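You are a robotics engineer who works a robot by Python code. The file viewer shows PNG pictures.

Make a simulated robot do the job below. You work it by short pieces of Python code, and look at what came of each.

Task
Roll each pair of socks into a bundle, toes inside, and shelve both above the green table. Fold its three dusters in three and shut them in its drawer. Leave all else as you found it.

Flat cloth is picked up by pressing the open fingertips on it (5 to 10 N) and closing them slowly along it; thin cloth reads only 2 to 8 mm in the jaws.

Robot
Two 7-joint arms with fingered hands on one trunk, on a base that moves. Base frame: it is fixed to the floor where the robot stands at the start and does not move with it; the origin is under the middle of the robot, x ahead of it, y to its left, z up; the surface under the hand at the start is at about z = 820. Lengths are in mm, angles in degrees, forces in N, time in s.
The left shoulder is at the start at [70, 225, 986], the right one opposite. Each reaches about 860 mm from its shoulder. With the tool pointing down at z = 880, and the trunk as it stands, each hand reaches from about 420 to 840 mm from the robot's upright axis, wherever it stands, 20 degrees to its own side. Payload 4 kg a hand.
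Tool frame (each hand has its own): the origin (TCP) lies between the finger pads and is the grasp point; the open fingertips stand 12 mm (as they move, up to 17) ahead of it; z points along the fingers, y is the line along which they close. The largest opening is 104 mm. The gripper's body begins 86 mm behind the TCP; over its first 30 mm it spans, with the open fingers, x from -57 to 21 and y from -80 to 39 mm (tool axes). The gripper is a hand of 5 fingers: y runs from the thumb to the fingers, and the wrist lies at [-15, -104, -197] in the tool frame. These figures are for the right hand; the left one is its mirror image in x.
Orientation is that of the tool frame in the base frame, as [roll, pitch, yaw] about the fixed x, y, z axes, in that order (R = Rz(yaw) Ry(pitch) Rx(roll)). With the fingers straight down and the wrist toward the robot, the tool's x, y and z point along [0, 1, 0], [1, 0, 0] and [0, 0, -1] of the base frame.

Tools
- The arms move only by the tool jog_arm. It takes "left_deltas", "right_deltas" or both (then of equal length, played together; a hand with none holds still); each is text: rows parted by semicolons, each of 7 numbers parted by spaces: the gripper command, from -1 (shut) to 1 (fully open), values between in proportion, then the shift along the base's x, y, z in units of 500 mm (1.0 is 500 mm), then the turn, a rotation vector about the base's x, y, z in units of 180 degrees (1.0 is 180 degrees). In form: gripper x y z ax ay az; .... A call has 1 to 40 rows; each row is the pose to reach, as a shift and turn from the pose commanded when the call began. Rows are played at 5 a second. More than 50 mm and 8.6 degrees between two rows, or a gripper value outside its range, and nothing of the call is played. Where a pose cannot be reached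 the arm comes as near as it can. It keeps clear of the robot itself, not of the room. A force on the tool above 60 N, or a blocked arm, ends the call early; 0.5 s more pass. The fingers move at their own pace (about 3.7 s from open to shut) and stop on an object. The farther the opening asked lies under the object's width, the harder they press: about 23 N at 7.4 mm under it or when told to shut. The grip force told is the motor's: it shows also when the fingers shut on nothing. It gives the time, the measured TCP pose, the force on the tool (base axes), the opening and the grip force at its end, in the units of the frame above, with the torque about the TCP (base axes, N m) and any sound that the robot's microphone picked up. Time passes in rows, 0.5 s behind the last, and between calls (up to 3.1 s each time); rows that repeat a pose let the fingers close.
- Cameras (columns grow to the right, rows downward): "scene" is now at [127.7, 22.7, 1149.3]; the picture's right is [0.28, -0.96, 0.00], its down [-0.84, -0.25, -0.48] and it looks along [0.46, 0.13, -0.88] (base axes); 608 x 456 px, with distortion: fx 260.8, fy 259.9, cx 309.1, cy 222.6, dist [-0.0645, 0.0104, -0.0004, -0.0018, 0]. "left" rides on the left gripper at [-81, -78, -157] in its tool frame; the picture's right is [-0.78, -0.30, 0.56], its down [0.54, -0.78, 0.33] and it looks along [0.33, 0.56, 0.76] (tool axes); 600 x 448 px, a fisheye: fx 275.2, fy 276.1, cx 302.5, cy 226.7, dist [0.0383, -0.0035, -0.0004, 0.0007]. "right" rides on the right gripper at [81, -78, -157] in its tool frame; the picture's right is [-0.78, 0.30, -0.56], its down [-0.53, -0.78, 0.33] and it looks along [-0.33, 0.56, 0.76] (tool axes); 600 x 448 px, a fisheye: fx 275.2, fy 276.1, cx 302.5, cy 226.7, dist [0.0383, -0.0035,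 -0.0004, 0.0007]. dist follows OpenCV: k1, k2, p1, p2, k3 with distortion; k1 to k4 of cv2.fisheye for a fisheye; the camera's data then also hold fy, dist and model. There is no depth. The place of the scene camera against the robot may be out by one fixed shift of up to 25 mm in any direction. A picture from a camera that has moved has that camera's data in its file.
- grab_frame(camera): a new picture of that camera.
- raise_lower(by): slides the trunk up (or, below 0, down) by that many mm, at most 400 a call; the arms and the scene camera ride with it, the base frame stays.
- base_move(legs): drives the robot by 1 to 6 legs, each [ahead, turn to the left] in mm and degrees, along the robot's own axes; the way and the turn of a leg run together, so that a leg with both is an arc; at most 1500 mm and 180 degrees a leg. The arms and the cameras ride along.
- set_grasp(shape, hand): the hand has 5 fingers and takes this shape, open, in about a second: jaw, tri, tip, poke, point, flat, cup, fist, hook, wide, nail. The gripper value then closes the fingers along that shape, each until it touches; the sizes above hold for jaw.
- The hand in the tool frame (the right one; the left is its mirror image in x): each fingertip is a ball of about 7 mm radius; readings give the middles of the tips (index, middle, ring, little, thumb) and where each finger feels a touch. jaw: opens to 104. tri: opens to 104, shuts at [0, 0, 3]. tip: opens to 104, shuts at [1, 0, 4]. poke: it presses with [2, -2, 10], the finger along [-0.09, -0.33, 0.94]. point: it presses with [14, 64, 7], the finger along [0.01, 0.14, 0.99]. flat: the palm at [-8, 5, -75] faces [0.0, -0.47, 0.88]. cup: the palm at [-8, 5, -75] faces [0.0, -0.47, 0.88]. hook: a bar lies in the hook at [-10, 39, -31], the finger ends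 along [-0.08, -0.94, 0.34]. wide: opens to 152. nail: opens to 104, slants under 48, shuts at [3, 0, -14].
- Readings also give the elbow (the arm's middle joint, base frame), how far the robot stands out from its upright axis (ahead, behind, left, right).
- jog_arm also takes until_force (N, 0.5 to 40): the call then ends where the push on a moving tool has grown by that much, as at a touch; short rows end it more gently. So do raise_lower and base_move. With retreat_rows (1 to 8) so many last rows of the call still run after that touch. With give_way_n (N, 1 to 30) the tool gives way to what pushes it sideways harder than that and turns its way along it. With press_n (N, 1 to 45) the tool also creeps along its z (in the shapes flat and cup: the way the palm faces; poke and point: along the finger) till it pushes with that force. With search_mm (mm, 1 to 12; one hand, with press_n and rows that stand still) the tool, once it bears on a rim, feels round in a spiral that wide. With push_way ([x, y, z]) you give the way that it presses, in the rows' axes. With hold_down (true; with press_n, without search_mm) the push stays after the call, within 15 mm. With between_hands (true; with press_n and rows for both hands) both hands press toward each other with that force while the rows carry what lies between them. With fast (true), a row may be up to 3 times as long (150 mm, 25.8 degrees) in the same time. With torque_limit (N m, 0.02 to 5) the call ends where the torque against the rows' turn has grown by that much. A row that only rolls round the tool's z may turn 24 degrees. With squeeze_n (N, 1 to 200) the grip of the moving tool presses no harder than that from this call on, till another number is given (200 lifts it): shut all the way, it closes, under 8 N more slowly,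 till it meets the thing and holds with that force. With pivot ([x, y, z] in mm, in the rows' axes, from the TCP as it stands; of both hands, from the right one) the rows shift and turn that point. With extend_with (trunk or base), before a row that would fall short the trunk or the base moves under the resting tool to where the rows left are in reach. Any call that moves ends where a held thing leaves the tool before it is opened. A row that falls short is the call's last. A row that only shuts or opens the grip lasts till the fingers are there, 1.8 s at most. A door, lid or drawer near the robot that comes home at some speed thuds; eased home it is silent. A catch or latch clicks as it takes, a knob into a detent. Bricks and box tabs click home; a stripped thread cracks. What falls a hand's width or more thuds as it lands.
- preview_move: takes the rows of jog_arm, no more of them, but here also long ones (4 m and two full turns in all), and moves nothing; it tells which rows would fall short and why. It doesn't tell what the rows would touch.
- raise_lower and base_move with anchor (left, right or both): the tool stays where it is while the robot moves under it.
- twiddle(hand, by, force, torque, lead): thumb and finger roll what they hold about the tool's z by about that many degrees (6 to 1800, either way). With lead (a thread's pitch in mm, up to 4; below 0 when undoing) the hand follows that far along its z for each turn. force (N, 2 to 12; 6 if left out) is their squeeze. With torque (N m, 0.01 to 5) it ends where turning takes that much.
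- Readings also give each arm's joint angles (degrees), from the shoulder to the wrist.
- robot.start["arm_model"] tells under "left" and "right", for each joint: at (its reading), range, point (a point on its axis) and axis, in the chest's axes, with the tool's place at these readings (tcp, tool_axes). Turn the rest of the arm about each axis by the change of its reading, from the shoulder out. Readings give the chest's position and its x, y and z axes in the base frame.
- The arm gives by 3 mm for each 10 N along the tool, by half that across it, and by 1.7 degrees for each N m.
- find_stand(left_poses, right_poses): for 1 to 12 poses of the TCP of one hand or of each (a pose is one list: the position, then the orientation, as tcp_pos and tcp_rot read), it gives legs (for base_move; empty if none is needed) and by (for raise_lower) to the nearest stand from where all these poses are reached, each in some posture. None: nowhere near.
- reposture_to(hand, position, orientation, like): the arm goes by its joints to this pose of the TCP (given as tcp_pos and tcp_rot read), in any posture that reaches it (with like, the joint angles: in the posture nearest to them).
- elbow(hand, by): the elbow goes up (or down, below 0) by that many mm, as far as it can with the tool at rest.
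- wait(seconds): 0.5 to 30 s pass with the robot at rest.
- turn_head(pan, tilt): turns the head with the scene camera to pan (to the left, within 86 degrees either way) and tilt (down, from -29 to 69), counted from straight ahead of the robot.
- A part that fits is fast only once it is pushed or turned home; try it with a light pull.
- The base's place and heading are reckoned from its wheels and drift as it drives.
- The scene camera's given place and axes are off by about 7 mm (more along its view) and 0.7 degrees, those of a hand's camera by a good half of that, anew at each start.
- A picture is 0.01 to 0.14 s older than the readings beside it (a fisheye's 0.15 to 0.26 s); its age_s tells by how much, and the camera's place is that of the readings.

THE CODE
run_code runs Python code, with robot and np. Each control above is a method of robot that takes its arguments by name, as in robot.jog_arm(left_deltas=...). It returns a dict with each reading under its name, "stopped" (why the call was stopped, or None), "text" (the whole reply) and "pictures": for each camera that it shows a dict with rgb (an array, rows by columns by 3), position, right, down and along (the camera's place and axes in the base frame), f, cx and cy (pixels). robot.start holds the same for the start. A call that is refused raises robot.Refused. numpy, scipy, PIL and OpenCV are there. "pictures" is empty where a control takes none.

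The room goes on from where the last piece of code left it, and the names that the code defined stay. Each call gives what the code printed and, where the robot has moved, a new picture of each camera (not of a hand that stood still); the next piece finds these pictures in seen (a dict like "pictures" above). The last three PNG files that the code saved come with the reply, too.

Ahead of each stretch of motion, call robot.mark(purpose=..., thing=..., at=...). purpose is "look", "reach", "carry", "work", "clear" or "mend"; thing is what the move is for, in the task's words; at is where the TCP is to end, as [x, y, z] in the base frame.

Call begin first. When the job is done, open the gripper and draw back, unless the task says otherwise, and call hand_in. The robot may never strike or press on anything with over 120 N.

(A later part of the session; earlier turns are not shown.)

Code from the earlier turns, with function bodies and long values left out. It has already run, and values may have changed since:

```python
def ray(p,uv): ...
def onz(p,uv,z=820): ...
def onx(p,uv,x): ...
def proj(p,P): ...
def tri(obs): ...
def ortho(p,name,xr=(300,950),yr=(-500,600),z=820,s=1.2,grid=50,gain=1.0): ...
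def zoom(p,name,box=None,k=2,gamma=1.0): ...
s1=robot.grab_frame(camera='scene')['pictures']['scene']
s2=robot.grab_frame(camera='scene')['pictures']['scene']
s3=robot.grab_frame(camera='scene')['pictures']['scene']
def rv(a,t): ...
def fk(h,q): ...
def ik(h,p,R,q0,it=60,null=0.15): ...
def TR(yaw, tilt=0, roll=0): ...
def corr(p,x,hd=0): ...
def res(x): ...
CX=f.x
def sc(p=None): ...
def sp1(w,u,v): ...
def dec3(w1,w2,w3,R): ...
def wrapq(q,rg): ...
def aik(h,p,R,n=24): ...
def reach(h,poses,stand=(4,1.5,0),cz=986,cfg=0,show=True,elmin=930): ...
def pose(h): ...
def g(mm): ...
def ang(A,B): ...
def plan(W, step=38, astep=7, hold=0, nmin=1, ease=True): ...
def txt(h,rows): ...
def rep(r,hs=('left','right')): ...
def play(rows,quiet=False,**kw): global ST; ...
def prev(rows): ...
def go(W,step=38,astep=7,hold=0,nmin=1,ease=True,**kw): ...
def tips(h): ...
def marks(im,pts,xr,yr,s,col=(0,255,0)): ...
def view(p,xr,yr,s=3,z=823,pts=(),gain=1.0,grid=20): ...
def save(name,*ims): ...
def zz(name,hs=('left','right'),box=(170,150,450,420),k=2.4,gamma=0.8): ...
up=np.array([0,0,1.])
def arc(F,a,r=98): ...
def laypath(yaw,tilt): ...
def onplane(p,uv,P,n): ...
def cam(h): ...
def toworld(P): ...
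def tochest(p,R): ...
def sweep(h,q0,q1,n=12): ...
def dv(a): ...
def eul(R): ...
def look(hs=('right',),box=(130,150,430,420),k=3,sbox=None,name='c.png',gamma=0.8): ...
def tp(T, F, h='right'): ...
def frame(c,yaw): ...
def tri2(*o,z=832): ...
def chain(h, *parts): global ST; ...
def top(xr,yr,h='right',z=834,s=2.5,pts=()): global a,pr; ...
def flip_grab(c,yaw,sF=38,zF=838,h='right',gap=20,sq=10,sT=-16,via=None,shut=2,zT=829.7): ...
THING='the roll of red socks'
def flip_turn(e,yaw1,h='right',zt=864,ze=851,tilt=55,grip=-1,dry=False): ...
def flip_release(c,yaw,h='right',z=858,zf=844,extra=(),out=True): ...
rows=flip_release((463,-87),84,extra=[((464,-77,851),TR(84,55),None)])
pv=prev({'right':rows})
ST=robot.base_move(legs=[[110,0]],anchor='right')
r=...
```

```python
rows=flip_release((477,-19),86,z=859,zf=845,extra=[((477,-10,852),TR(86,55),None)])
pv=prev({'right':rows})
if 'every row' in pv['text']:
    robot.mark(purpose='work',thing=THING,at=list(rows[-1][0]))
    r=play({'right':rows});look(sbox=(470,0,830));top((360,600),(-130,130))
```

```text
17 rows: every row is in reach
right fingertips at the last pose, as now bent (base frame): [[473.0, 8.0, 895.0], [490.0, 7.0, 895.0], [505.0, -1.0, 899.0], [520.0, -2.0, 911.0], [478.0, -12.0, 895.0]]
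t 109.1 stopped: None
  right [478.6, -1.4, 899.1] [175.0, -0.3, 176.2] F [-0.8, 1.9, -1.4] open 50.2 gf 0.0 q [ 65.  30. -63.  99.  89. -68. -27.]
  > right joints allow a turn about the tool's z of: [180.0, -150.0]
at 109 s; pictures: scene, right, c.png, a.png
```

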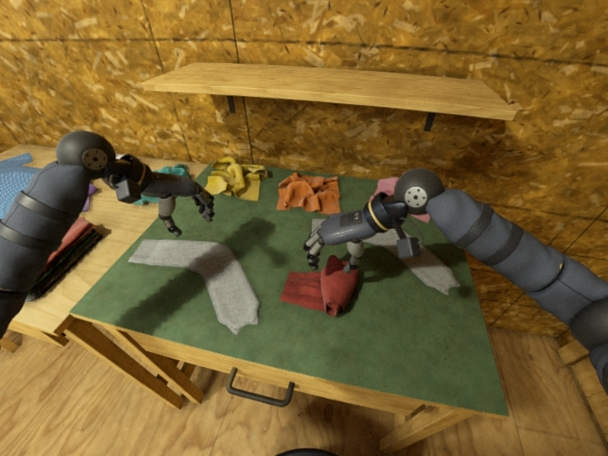

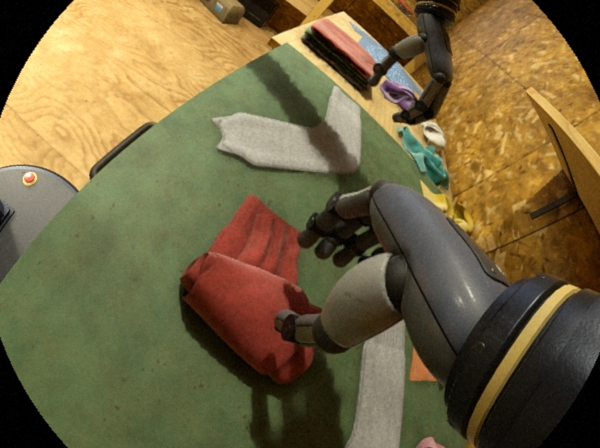

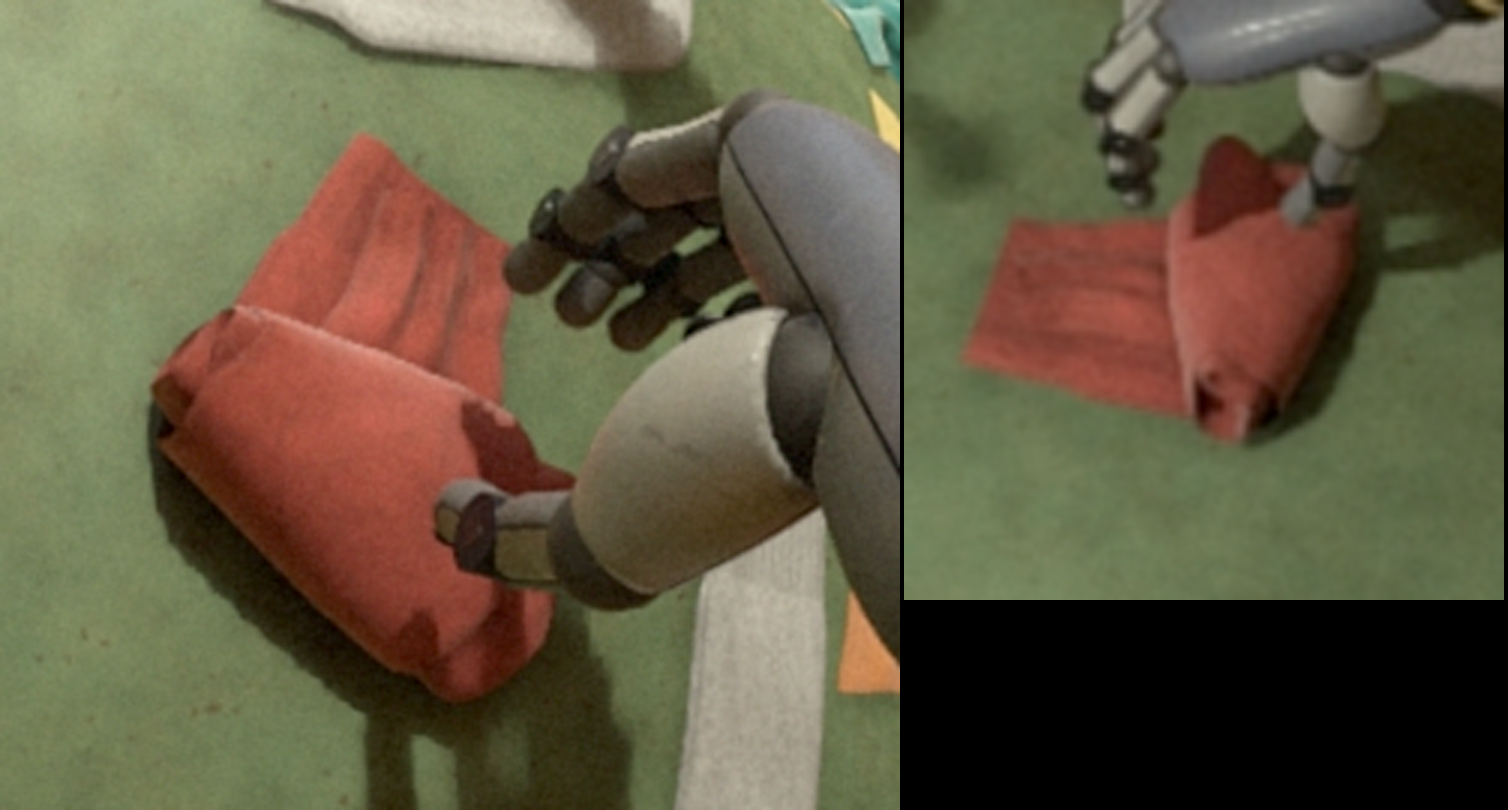

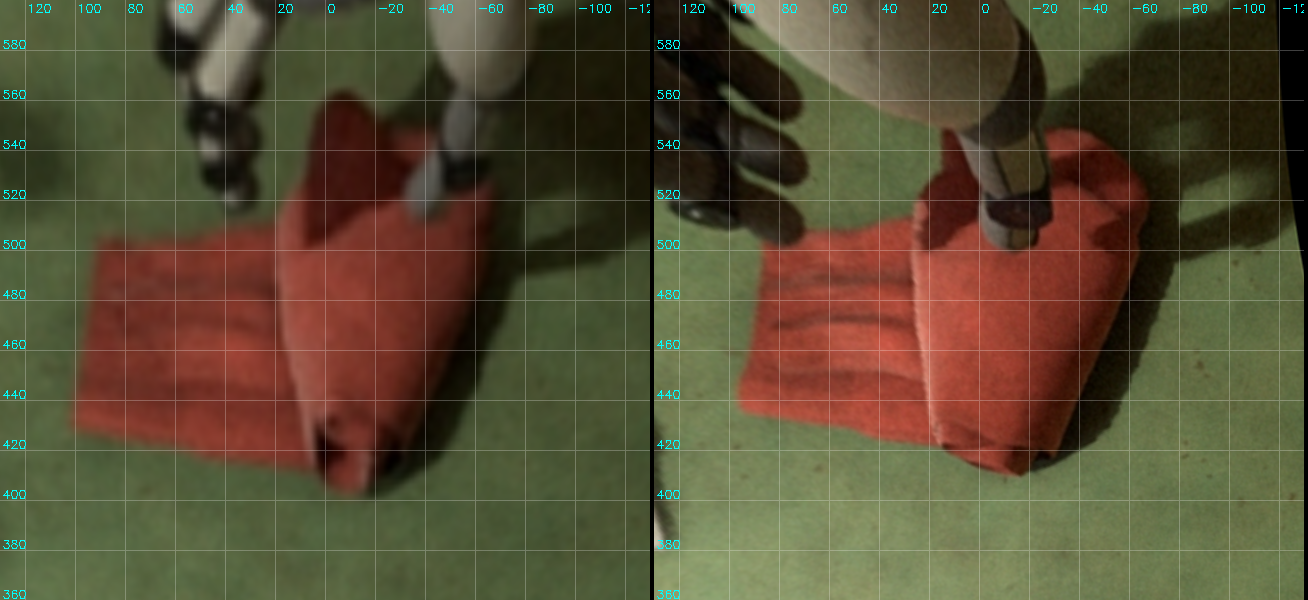

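```python
r=flip_grab((466,-48),74,sF=46,zF=842,gap=24,shut=0,sT=-17)
if not r['stopped']:
    r=flip_turn((472,52),86,zt=872,ze=854)
    print(tips('right'));look(sbox=pose('right')[0]);top((360,600),(-100,160))
```

```text
t 113.1 stopped: None
  right [476.0, -18.0, 838.6] [153.7, 0.1, 163.7] F [-1.7, -3.0, 4.5] open 23.9 gf 10.1 q [ 44.  42. -58. 106.  89. -39. -35.]
  > right joints allow a turn about the tool's z of: [120.0, -170.0]
14 rows: every row is in reach
right fingertips at the last pose, as now bent (base frame): [[466.0, 61.0, 835.0], [483.0, 59.0, 836.0], [500.0, 58.0, 840.0], [516.0, 68.0, 848.0], [471.0, 44.0, 863.0]]
t 116.7 stopped: None
  right [471.5, 52.1, 852.7] [-125.2, 0.2, 175.7] F [0.8, -1.5, 2.2] open 17.1 gf 10.2 q [  83.  -13.  -94.   56.   80. -101.  -17.]
  > right joints allow a turn about the tool's z of: [80.0, -20.0]
[[466.   58.6 837.7]
 [482.9  56.3 838.9]
 [499.8  56.  843.7]
 [515.   67.  849.9]
 [470.   42.2 862.5]]
at 120 s; pictures: scene, right, c.png, a.png
```

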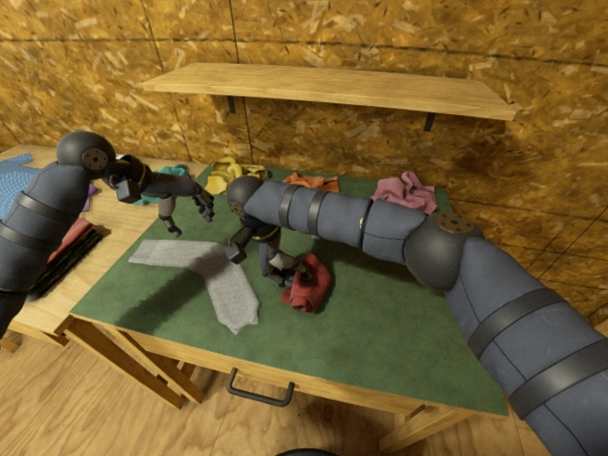

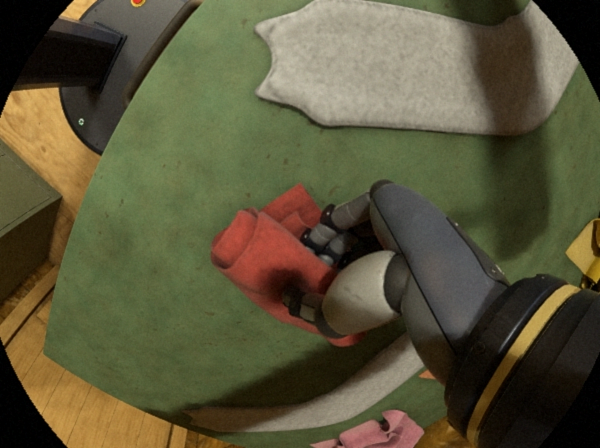

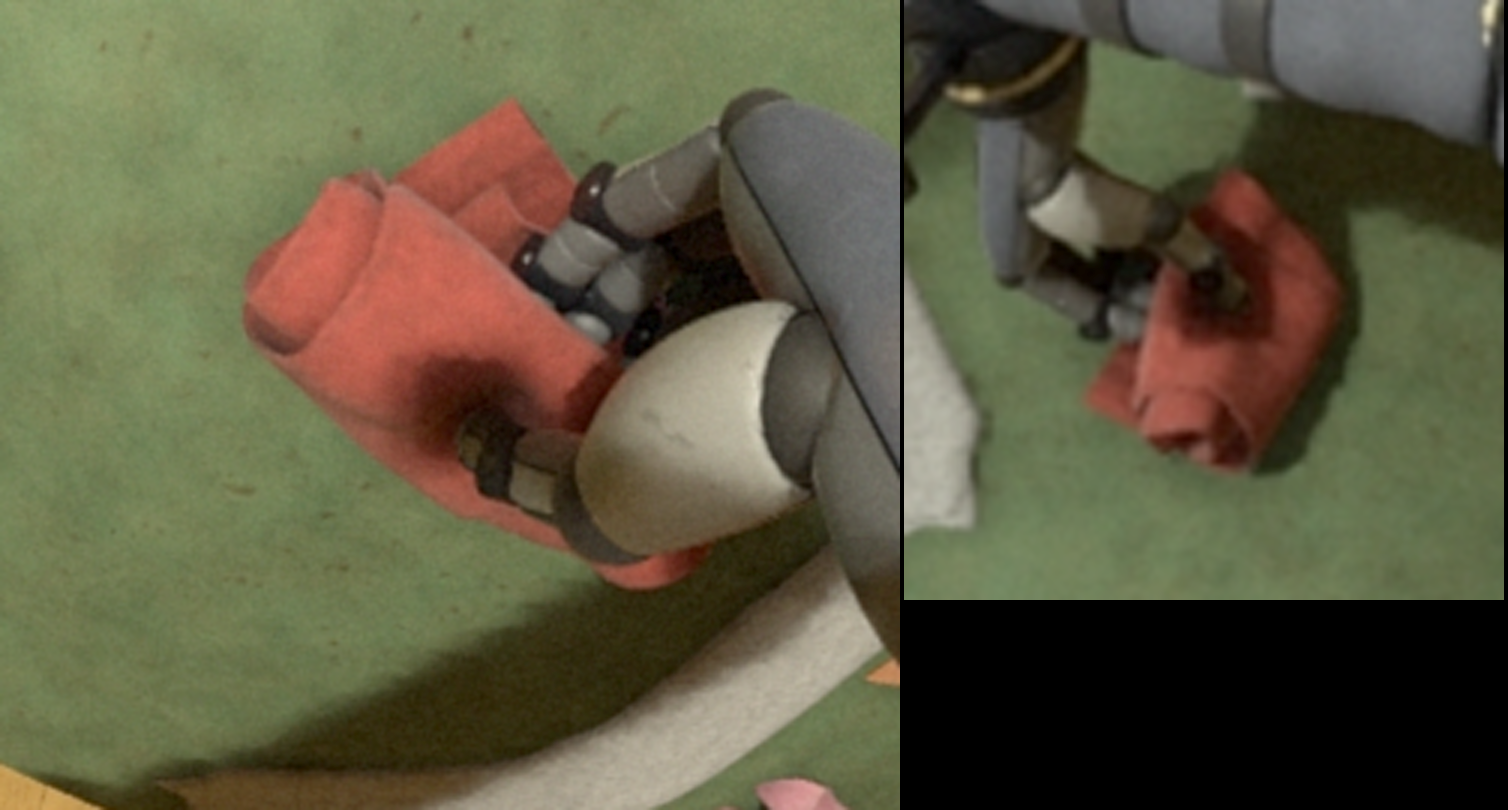

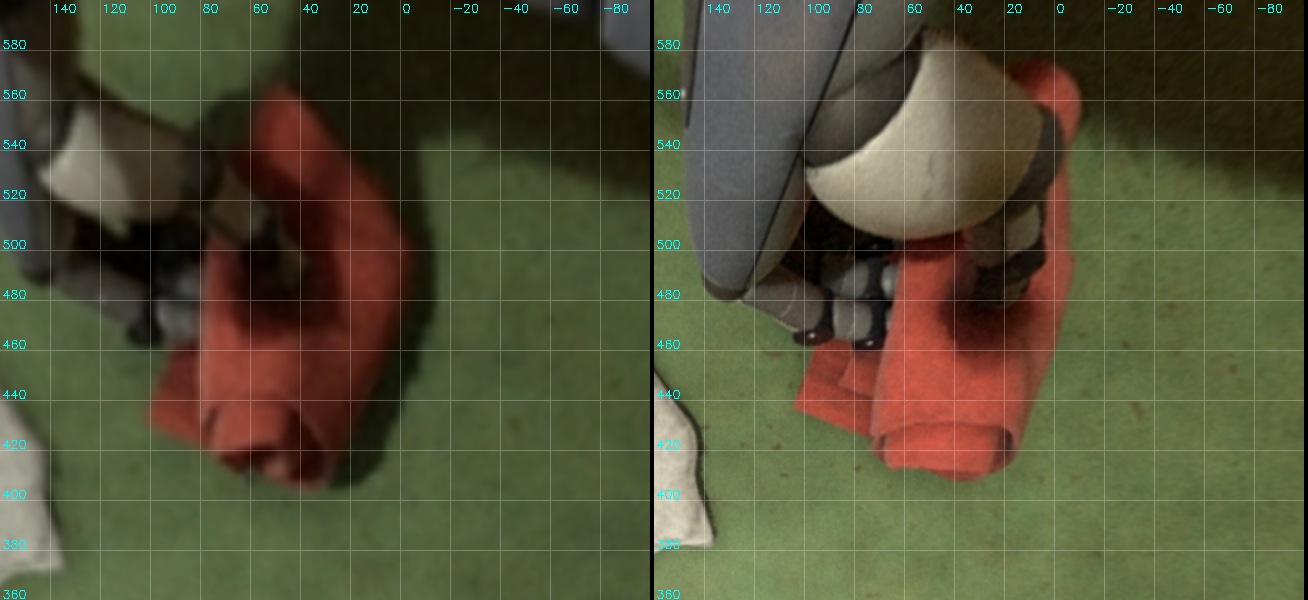

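```python
S=frame((470,58),78)
w=[tp(S(4,864),S(26,843)),tp(S(10,861),S(44,848)),tp(S(14,858),S(60,855))]
rows=chain('right',([((472,68,855),TR(78,55),None)],dict(step=8,ease=False)),(w,dict(step=4.5,astep=6,ease=False)),([tp(S(12,882),S(64,884)),tp(S(-10,905),S(52,908))],dict(step=18)))
pv=prev({'right':rows})
if 'every row' in pv['text']:
    robot.mark(purpose='work',thing=THING,at=list(rows[-1][0]))
    r=play({'right':rows});look(sbox=(470,60,830));top((360,600),(-60,180))
```

```text
17 rows: every row is in reach
right fingertips at the last pose, as now bent (base frame): [[472.0, 96.0, 907.0], [488.0, 91.0, 907.0], [504.0, 84.0, 910.0], [519.0, 81.0, 923.0], [470.0, 65.0, 907.0]]
t 124.2 stopped: None
  right [474.3, 78.7, 910.3] [177.3, -0.1, 168.2] F [-0.2, 0.9, -1.6] open 47.5 gf 0.1 q [ 72.  20. -71.  97.  79. -64.  -6.]
  > right joints allow a turn about the tool's z of: [180.0, -150.0]
at 125 s; pictures: scene, right, c.png, a.png
```

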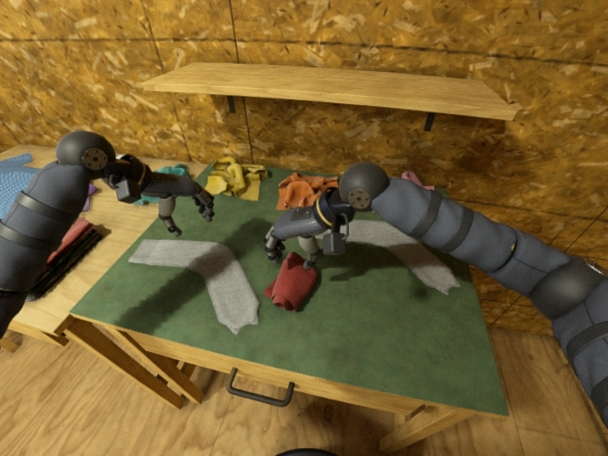

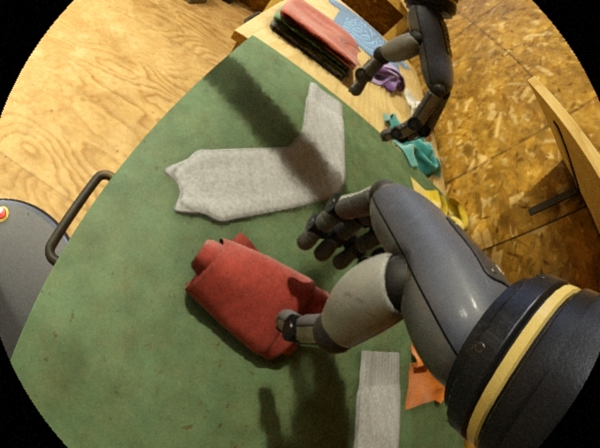

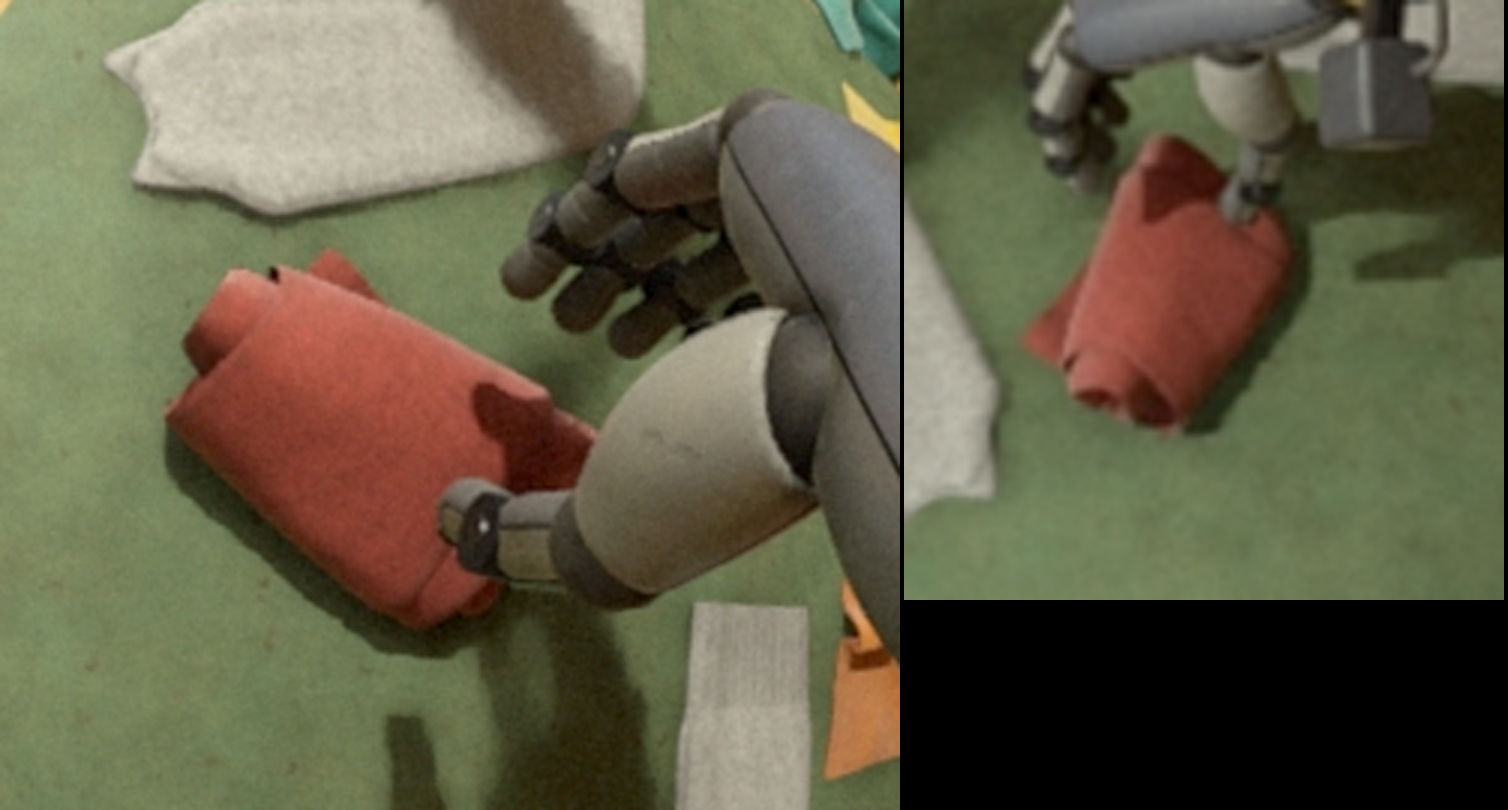

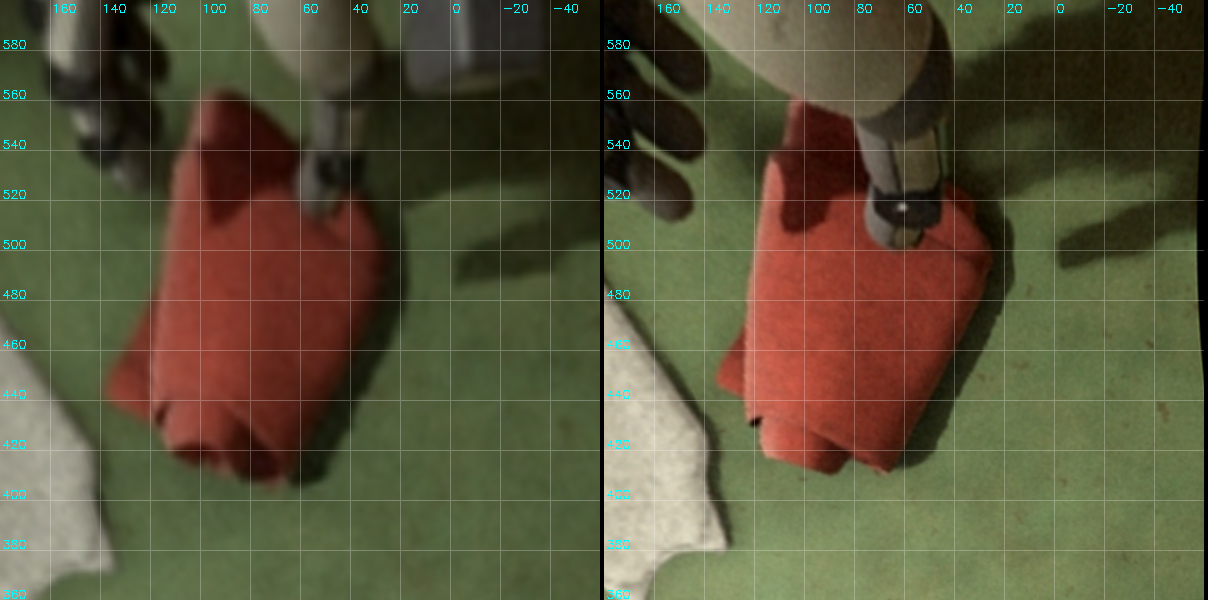

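```python
s4=sc()
zoom(s4,'b.png',(120,40,540,150),3.2)
save('a.png',view(s4,(320,780),(-330,540),s=1.6,z=822,grid=50))
pl=cam('left');save('c.png',view(pl,(330,620),(110,540),s=2.5,z=822,grid=20,gain=1.2))
```

```text
at 125 s; pictures: b.png, a.png, c.png
```

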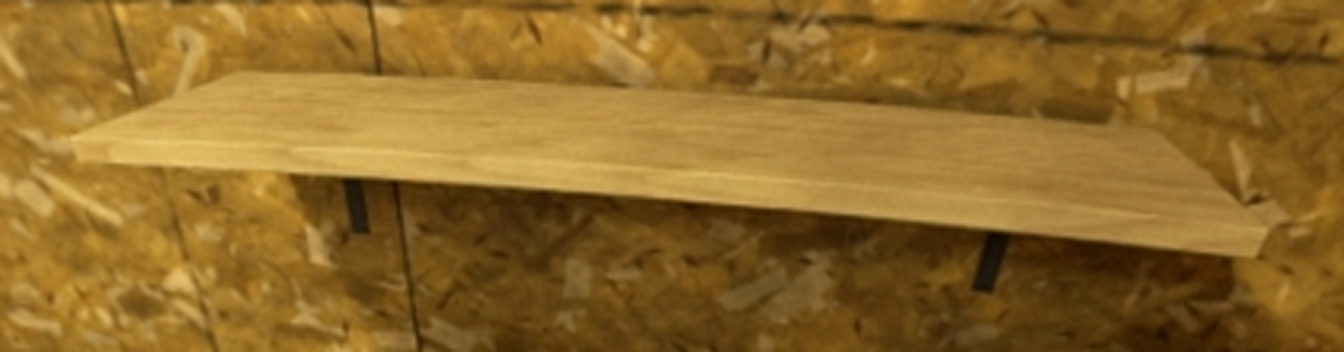

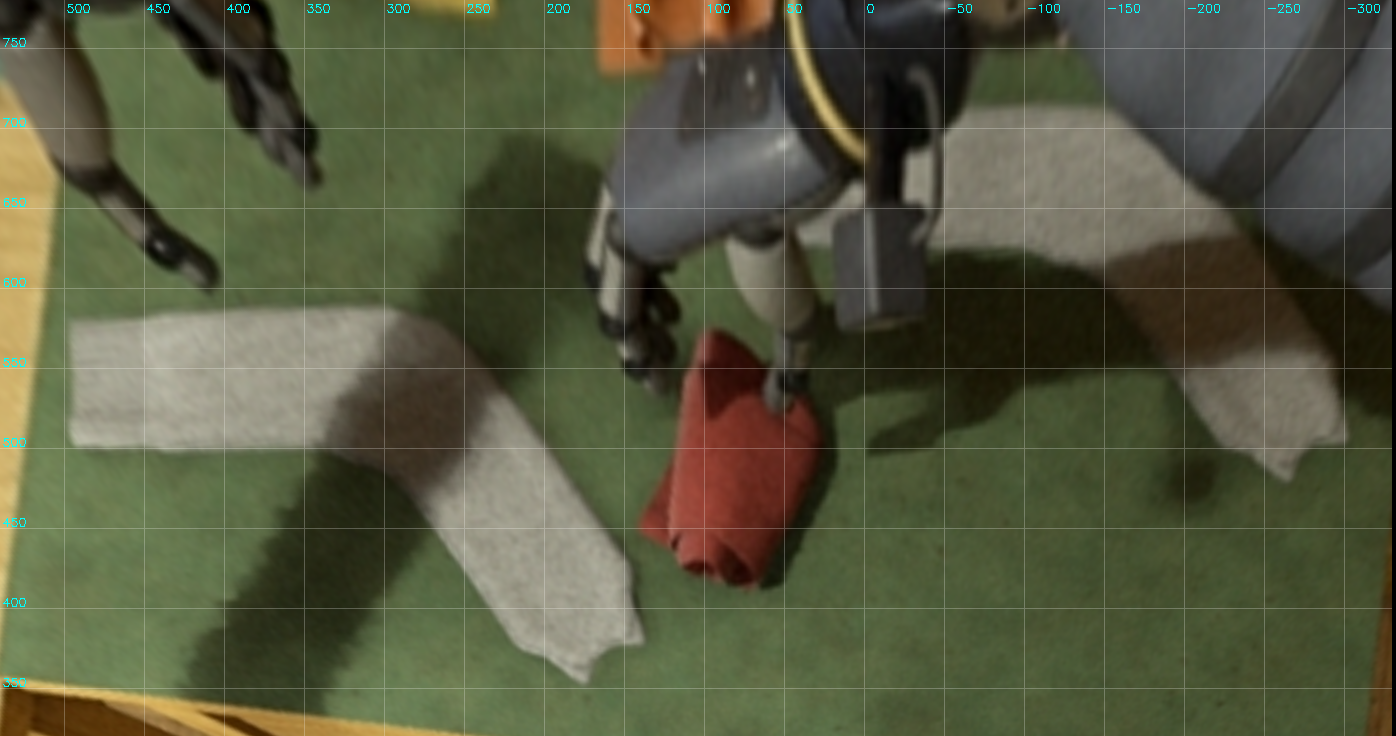

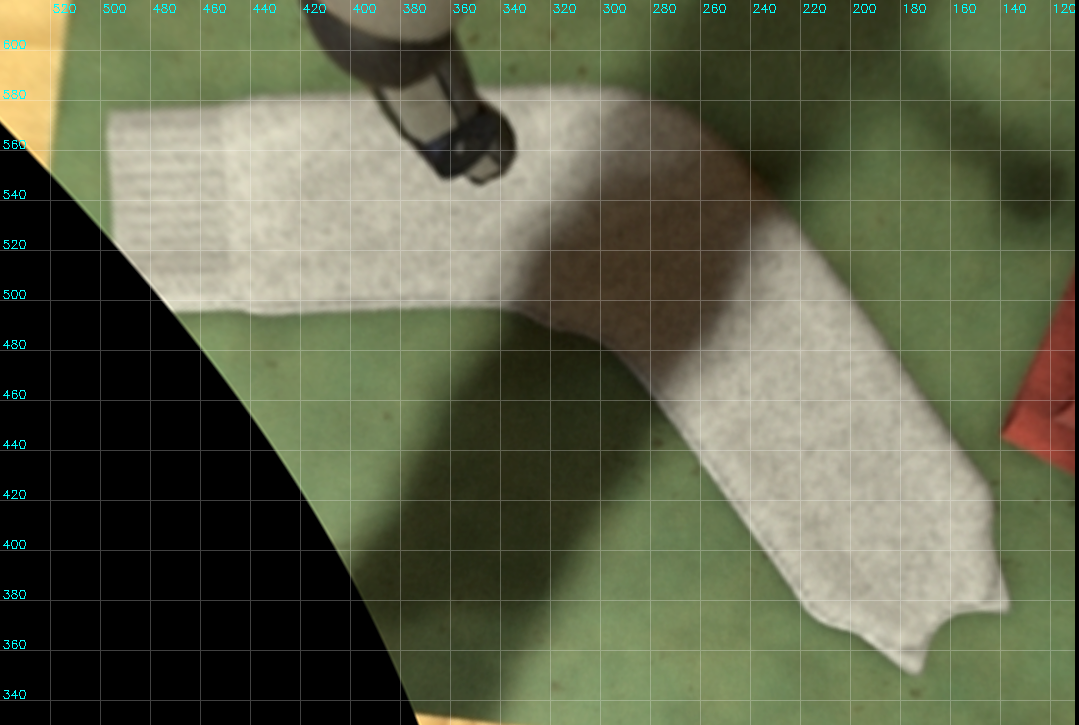

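```python
c1,c2,c3=[corr(s,CX) for s in (s1,s2,s3)]
f4=lambda x,y:(120+x/3.2,40+y/3.2)
for nm,o in dict(
 FLtop=[(c1,(144.5,184.5)),(c2,(398,83)),(c3,(109,12.5)),(s4,f4(70,140))],
 FLbot=[(c1,(145,191)),(c2,(398,90)),(c3,(111.5,22.5)),(s4,f4(78,161))],
 FRtop=[(c1,(521,199)),(c3,(565.5,26)),(s4,f4(1270,228))],
 FRbot=[(c1,(519.5,207.5)),(c3,(559.5,39.5)),(s4,f4(1256,256))],
 BLtop=[(c1,(195,176)),(s4,f4(238,72))],BRtop=[(c1,(470,184)),(s4,f4(1156,130))]).items(): print(nm,*tri(o))
SR=frame((372,162),37);SL=frame((515,496),-80)
Rw=[((440,140,915),TR(58),g(38)),tp(SR(8,852,18),SR(60,852,18)),tp(SR(8,833,18),SR(60,833.5,18))]
Lw=[((525,410,905),TR(-62),g(38)),tp(SL(12,852),SL(64,852)),tp(SL(12,833),SL(64,833.5))]
rows=plan({'left':Lw,'right':Rw},step=30);pv=prev(rows)
```

```text
FLtop [ 775.6  471.  1156.9] [1.6, 1.3, 1.0, 1.3]
FLbot [ 770.1  467.3 1141.9] [1.1, 1.7, 1.5, 0.7]
FRtop [ 677.3 -340.5 1158.1] [1.1, 0.7, 0.5]
FRbot [ 678.2 -341.8 1140.7] [0.6, 0.8, 0.3]
BLtop [ 936.6  414.1 1166.6] [7.8, 7.8]
BRtop [ 942.6 -381.1 1151.9] [2.5, 2.5]
10 rows: every row is in reach
left fingertips at the last pose, as now bent (base frame): [[522.0, 424.0, 833.0], [538.0, 427.0, 834.0], [554.0, 429.0, 837.0], [569.0, 429.0, 849.0], [516.0, 492.0, 834.0]]
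right fingertips at the last pose, as now bent (base frame): [[409.0, 220.0, 833.0], [420.0, 207.0, 833.0], [430.0, 193.0, 836.0], [440.0, 182.0, 849.0], [363.0, 177.0, 833.0]]
at 125 s; pictures: scene
```

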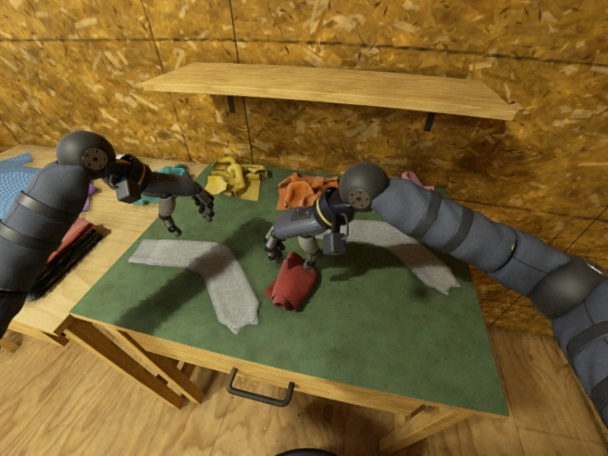

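```python
robot.mark(purpose='reach',thing='the near grey sock',at=list(Rw[-1][0]))
r=play(rows,quiet=True,squeeze_n=200)
r=go({'left':[(None,None,None)],'right':[(None,None,None)]},nmin=4,press_n=7)
print(tips('left')[[0,1,4]],tips('right')[[0,1,4]])
robot.mark(purpose='work',thing='the near grey sock',at=list(pose('right')[0]+17*dv(37)))
r=go({'left':[(pose('left')[0]+17*dv(-80),None,-1)],'right':[(pose('right')[0]+17*dv(37),None,-1)]},nmin=8,ease=False,hold=2,press_n=7)
zz('c.png')
```

```text
t 128.4 stopped: None
  left [521.0, 458.3, 833.6] [179.5, -0.2, 10.1] F [-0.2, 2.3, 7.6] open 38.4 gf 0.2 q [ 48.  51. -24.  55.  90. -99. -88.]
  right [387.8, 196.7, 833.0] [179.3, -0.2, 127.0] F [0.7, -0.7, 4.7] open 39.1 gf 0.0 q [ 70.  -3. -90. 100.  36. -78.  68.]
  > left_mean force: [-0.59, 1.54, 4.14]
  > right_mean force: [0.36, -0.31, 2.39]
  > left joints allow a turn about the tool's z of: [80.0, -250.0]
  > right joints allow a turn about the tool's z of: [50.0, -120.0]
[[519.5 431.5 829.2]
 [537.  434.1 829.8]
 [515.9 485.6 830.1]] [[404.7 217.5 828.9]
 [415.1 203.1 829.3]
 [366.2 179.9 829.2]]
t 130.9 stopped: None
  left [523.1, 441.5, 832.7] [179.0, -0.2, 10.1] F [-1.4, 2.9, 8.6] open 7.2 gf 22.8 q [ 47.  50. -24.  58.  90. -98. -86.]
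  right [400.2, 206.9, 832.7] [179.1, -0.2, 127.0] F [-1.0, -3.2, 5.2] open 7.6 gf 22.8 q [ 70.  -4. -90.  96.  37. -76.  66.]
  > left_mean force: [-0.64, 2.85, 7.98]
  > right_mean force: [-2.13, -2.56, 7.13]
  > left joints allow a turn about the tool's z of: [80.0, -240.0]
  > right joints allow a turn about the tool's z of: [40.0, -110.0]
at 131 s; pictures: scene, right, left, c.png
```

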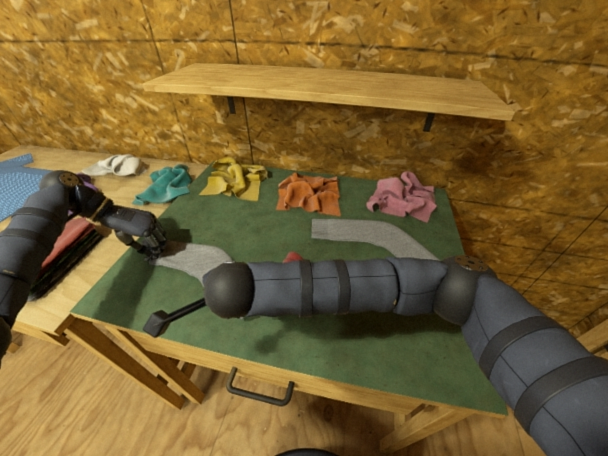

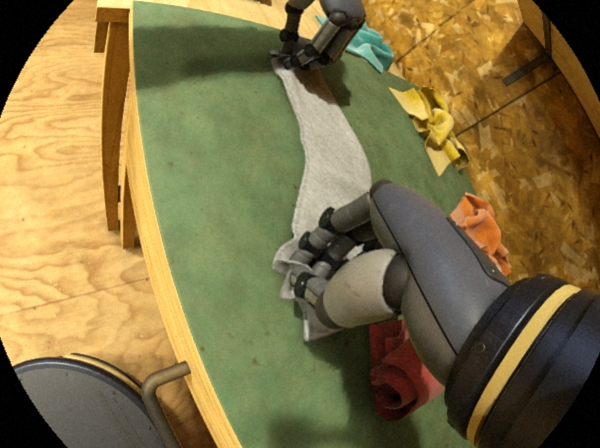

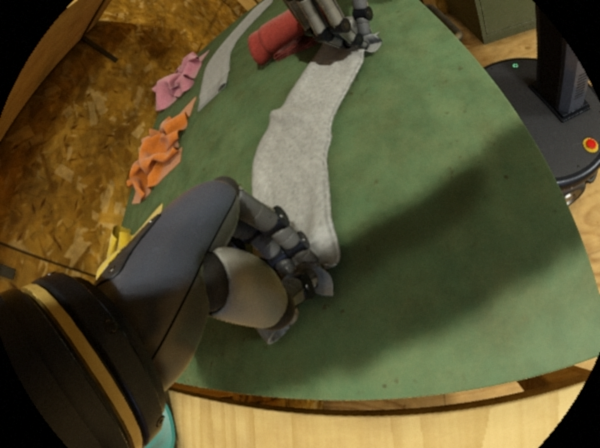

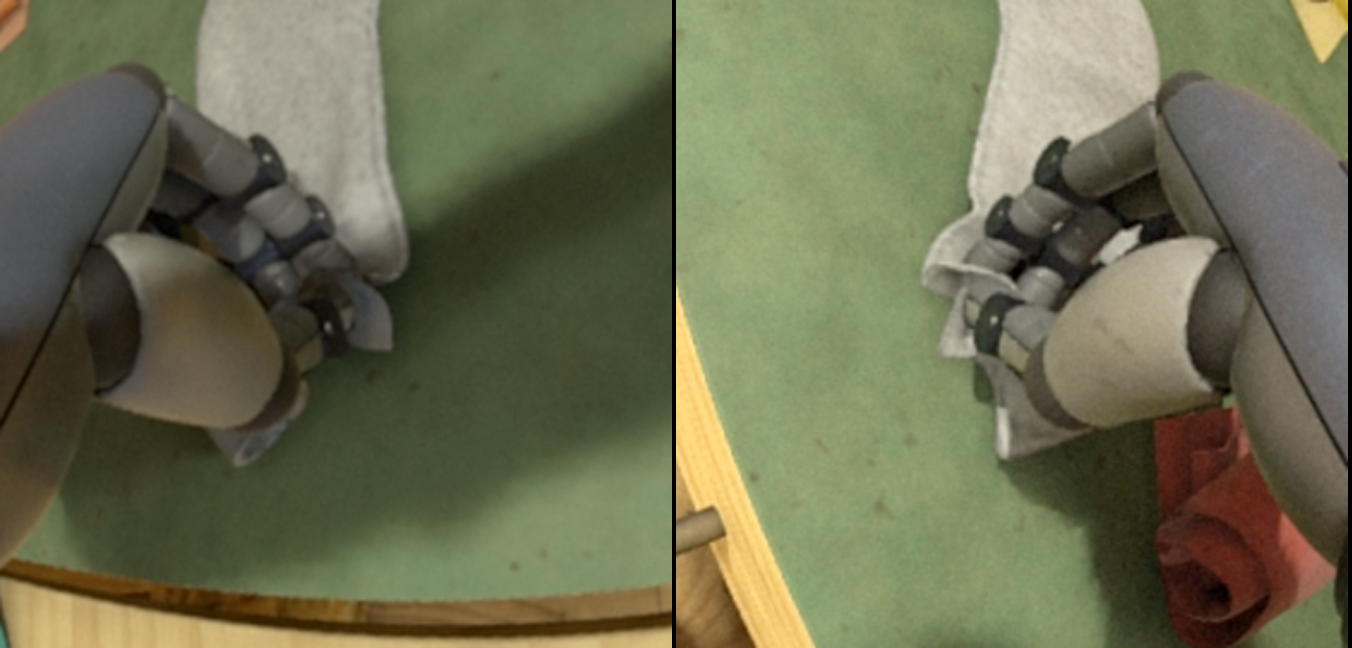

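```python
nrm=np.array([0.88,-0.475,0]);Lf=np.array([652,-2,837.]);Rf=np.array([528,-232,837.])
pL,pR=pose('left')[0],pose('right')[0]
Lw=[(pL+nrm*25+up*70,TR(-72,-5),None),(pL+nrm*115+up*142+[0,-30,0],TR(-52,-18),None),(Lf+nrm*105+[0,130,135],TR(-35,-27),None),(Lf+nrm*120+up*122,TR(-35,-27),None)]
Rw=[(pR+nrm*25+up*70,TR(37),None),(pR+nrm*115+up*142+[0,-30,0],TR(37,-5),None),(Rf+nrm*105+[0,128,135],TR(37,-10),None),(Rf+nrm*120+up*122,TR(37,-10),None)]
rows=plan({'left':Lw,'right':Rw});pv=prev(rows)
def shelf_gap(h,rows):
    sx=1 if h=='right' else -1;best=1e9
    B=[((-15*sx,-104,-197),44),((81*sx,-78,-157),30),((-15*sx,-50,-135),42),((0,15,-88),26),((-35*sx,15,-88),26),((-35*sx,-40,-110),28),((0,0,0),15),((-40*sx,10,-15),12)]
    for p,R,_ in rows:
        for c,rad in B:
            w=p+R@np.array(c,float);dx=max(0,(718+0.118*w[1])-w[0]);dz=max(0,1141-w[2],w[2]-1158);dy=max(0,w[1]-470,-345-w[1])
            best=min(best,np.sqrt(dx*dx+dz*dz+dy*dy)-rad)
    return round(best)
print(shelf_gap('left',rows['left']),shelf_gap('right',rows['right']))
if 'every row' in pv['text'] and min(shelf_gap('left',rows['left']),shelf_gap('right',rows['right']))>25:
    robot.mark(purpose='carry',thing='the near grey sock',at=list(Rf))
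    r=play(rows);a=sc();zoom(a,'a.png',(270,150,510,330),5)
```

```text
19 rows: every row is in reach
left fingertips at the last pose, as now bent (base frame): [[766.0, -70.0, 954.0], [773.0, -57.0, 954.0], [780.0, -41.0, 956.0], [786.0, -25.0, 967.0], [757.0, -59.0, 953.0]]
right fingertips at the last pose, as now bent (base frame): [[642.0, -276.0, 954.0], [648.0, -293.0, 955.0], [657.0, -308.0, 957.0], [666.0, -320.0, 969.0], [633.0, -287.0, 956.0]]
50 67
t 135.4 stopped: None
  left [759.2, -59.4, 952.8] [153.4, 0.3, 54.7] F [1.8, 0.3, -3.3] open 3.4 gf 23.1 q [ 66.  -2. -38.  51.  40. -45.  -6.]
  right [635.1, -289.2, 955.5] [170.4, 0.1, 126.9] F [-0.5, 0.6, 0.2] open 4.9 gf 23.2 q [ 73.  56. -63.  82.  90. -56. -16.]
  > left joints allow a turn about the tool's z of: [30.0, -70.0]
  > right joints allow a turn about the tool's z of: [180.0, -80.0]
at 136 s; pictures: scene, right, left, a.png
```

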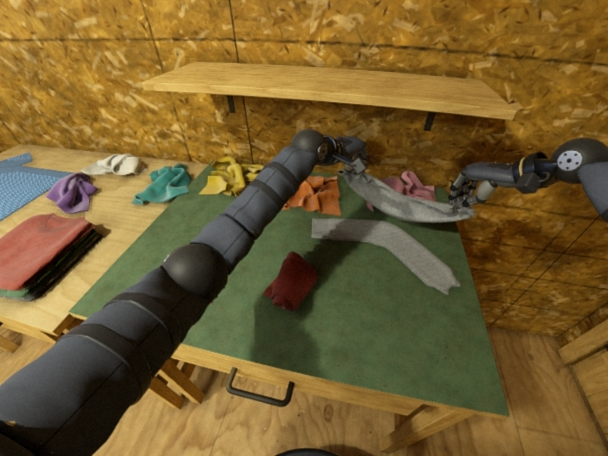

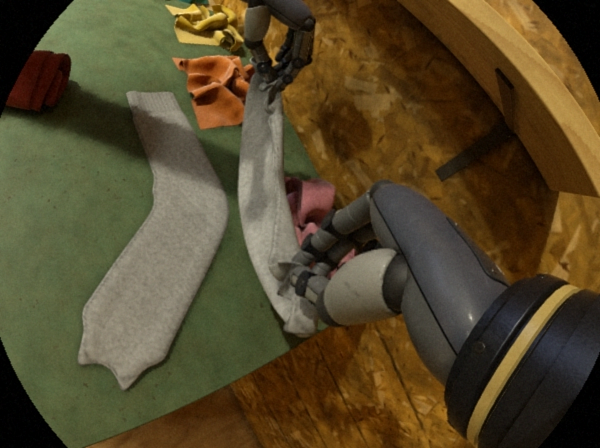

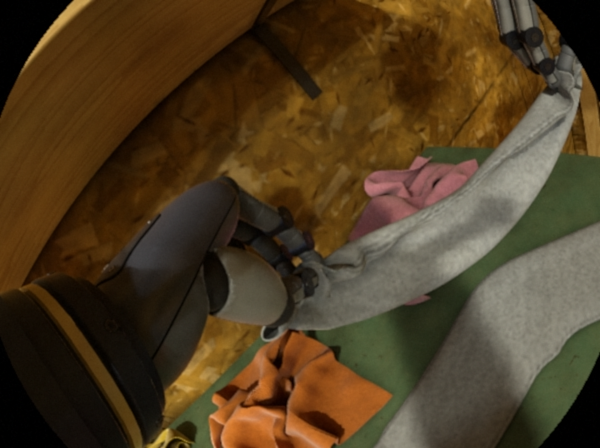

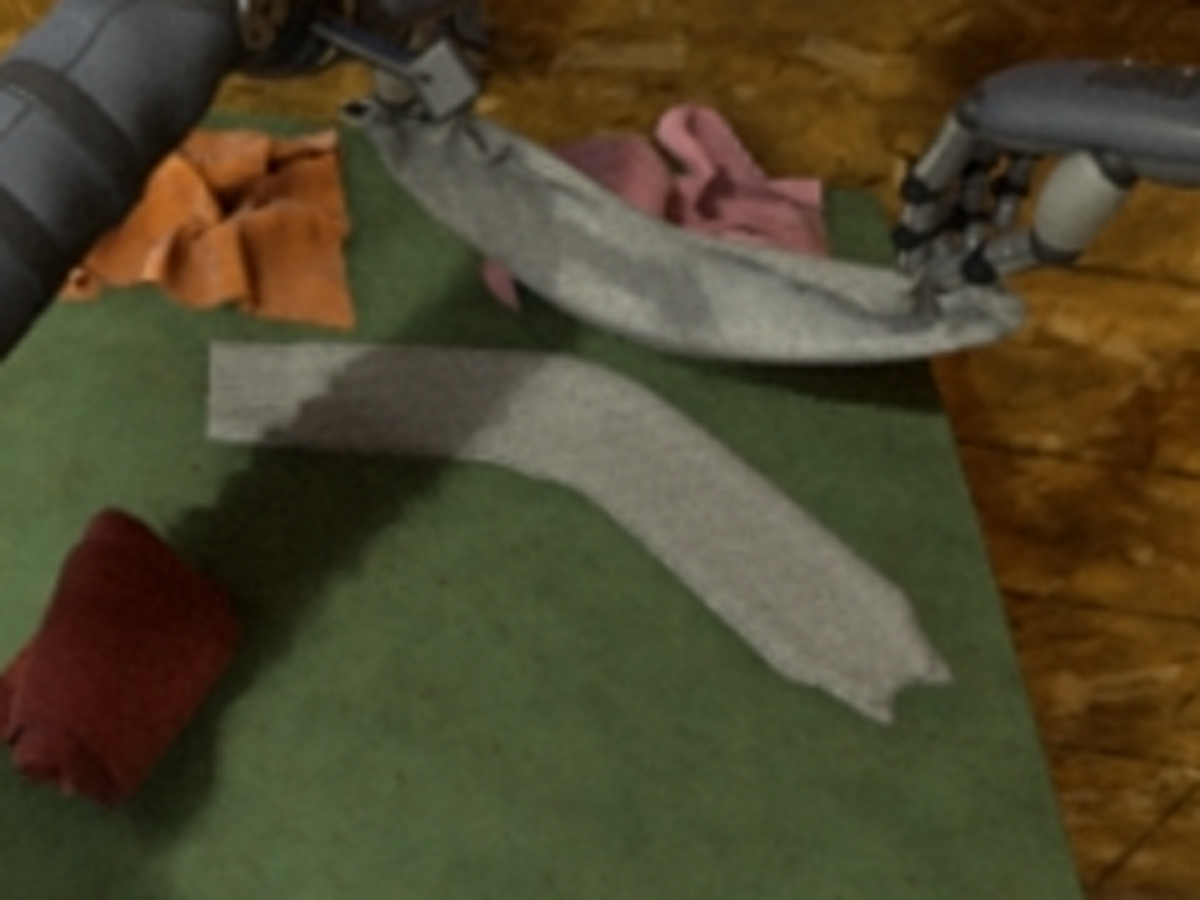

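```python
pl=pose('left')[0]
for off in (0,15,30):
    P=pl+nrm*off;print(off)
    print(onplane(a,[(270+x/5,150+y/5) for x,y in [(560,312),(650,350),(760,362),(850,360)]],P,nrm).round().tolist())
    print(onplane(seen['right'],[(240,160),(239,200),(246,245)],P,nrm).round().tolist())
    print(onplane(seen['left'],[(420,299),(470,268),(515,222)],P,nrm).round().tolist())
```

```text
0
[[715.0, -141.0, 851.0], [690.0, -188.0, 849.0], [664.0, -236.0, 868.0], [645.0, -271.0, 889.0]]
[[720.0, -131.0, 872.0], [693.0, -182.0, 867.0], [664.0, -236.0, 879.0]]
[[733.0, -109.0, 861.0], [708.0, -154.0, 854.0], [682.0, -203.0, 864.0]]
15
[[730.0, -145.0, 839.0], [704.0, -193.0, 836.0], [677.0, -243.0, 856.0], [658.0, -278.0, 878.0]]
[[748.0, -112.0, 843.0], [717.0, -169.0, 838.0], [684.0, -230.0, 851.0]]
[[746.0, -115.0, 841.0], [719.0, -165.0, 834.0], [690.0, -219.0, 844.0]]
30
[[745.0, -149.0, 826.0], [718.0, -198.0, 824.0], [691.0, -249.0, 844.0], [671.0, -286.0, 867.0]]
[[776.0, -92.0, 814.0], [741.0, -156.0, 808.0], [705.0, -224.0, 823.0]]
[[760.0, -121.0, 822.0], [731.0, -176.0, 813.0], [699.0, -235.0, 825.0]]
at 136 s; pictures: none, as the robot has not moved
```

```python
pp=((106,103),(74,78),(40,47),(12,18),(0,2))
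Ry=[(-37,-26),(-45,-21),(-56,-13),(-67,-5),(-72,0)]
rows=plan({'left':[(Lf+nrm*n_+up*z_,TR(*y),None) for (n_,z_),y in zip(pp,Ry)],'right':[(Rf+nrm*n_+up*z_,TR(37,-10*z_/110),None) for n_,z_ in pp]},step=20)
pv=prev(rows);print(shelf_gap('left',rows['left']))
if 'every row' in pv['text']:
    r=play(rows);top((440,760),(-330,90),z=826,s=1.7)
```

```text
10 rows: every row is in reach
left fingertips at the last pose, as now bent (base frame): [[647.0, -15.0, 835.0], [665.0, -7.0, 835.0], [679.0, 3.0, 839.0], [694.0, 6.0, 851.0], [651.0, -2.0, 839.0]]
right fingertips at the last pose, as now bent (base frame): [[536.0, -221.0, 835.0], [540.0, -236.0, 836.0], [548.0, -252.0, 839.0], [559.0, -262.0, 851.0], [527.0, -230.0, 840.0]]
62
t 138.0 stopped: None
  left [651.6, -1.4, 838.8] [179.9, -0.2, 17.8] F [0.8, 1.5, -2.3] open 3.4 gf 23.1 q [ 64.   4. -43.  48.  66. -74. -46.]
  right [527.9, -232.2, 838.2] [179.7, 0.0, 127.0] F [1.0, -1.4, 1.1] open 4.9 gf 23.0 q [ 63.  61. -71. 106.  72. -51.   7.]
  > left joints allow a turn about the tool's z of: [20.0, -130.0]
  > right joints allow a turn about the tool's z of: [160.0, -170.0]
at 138 s; pictures: scene, right, left, a.png
```

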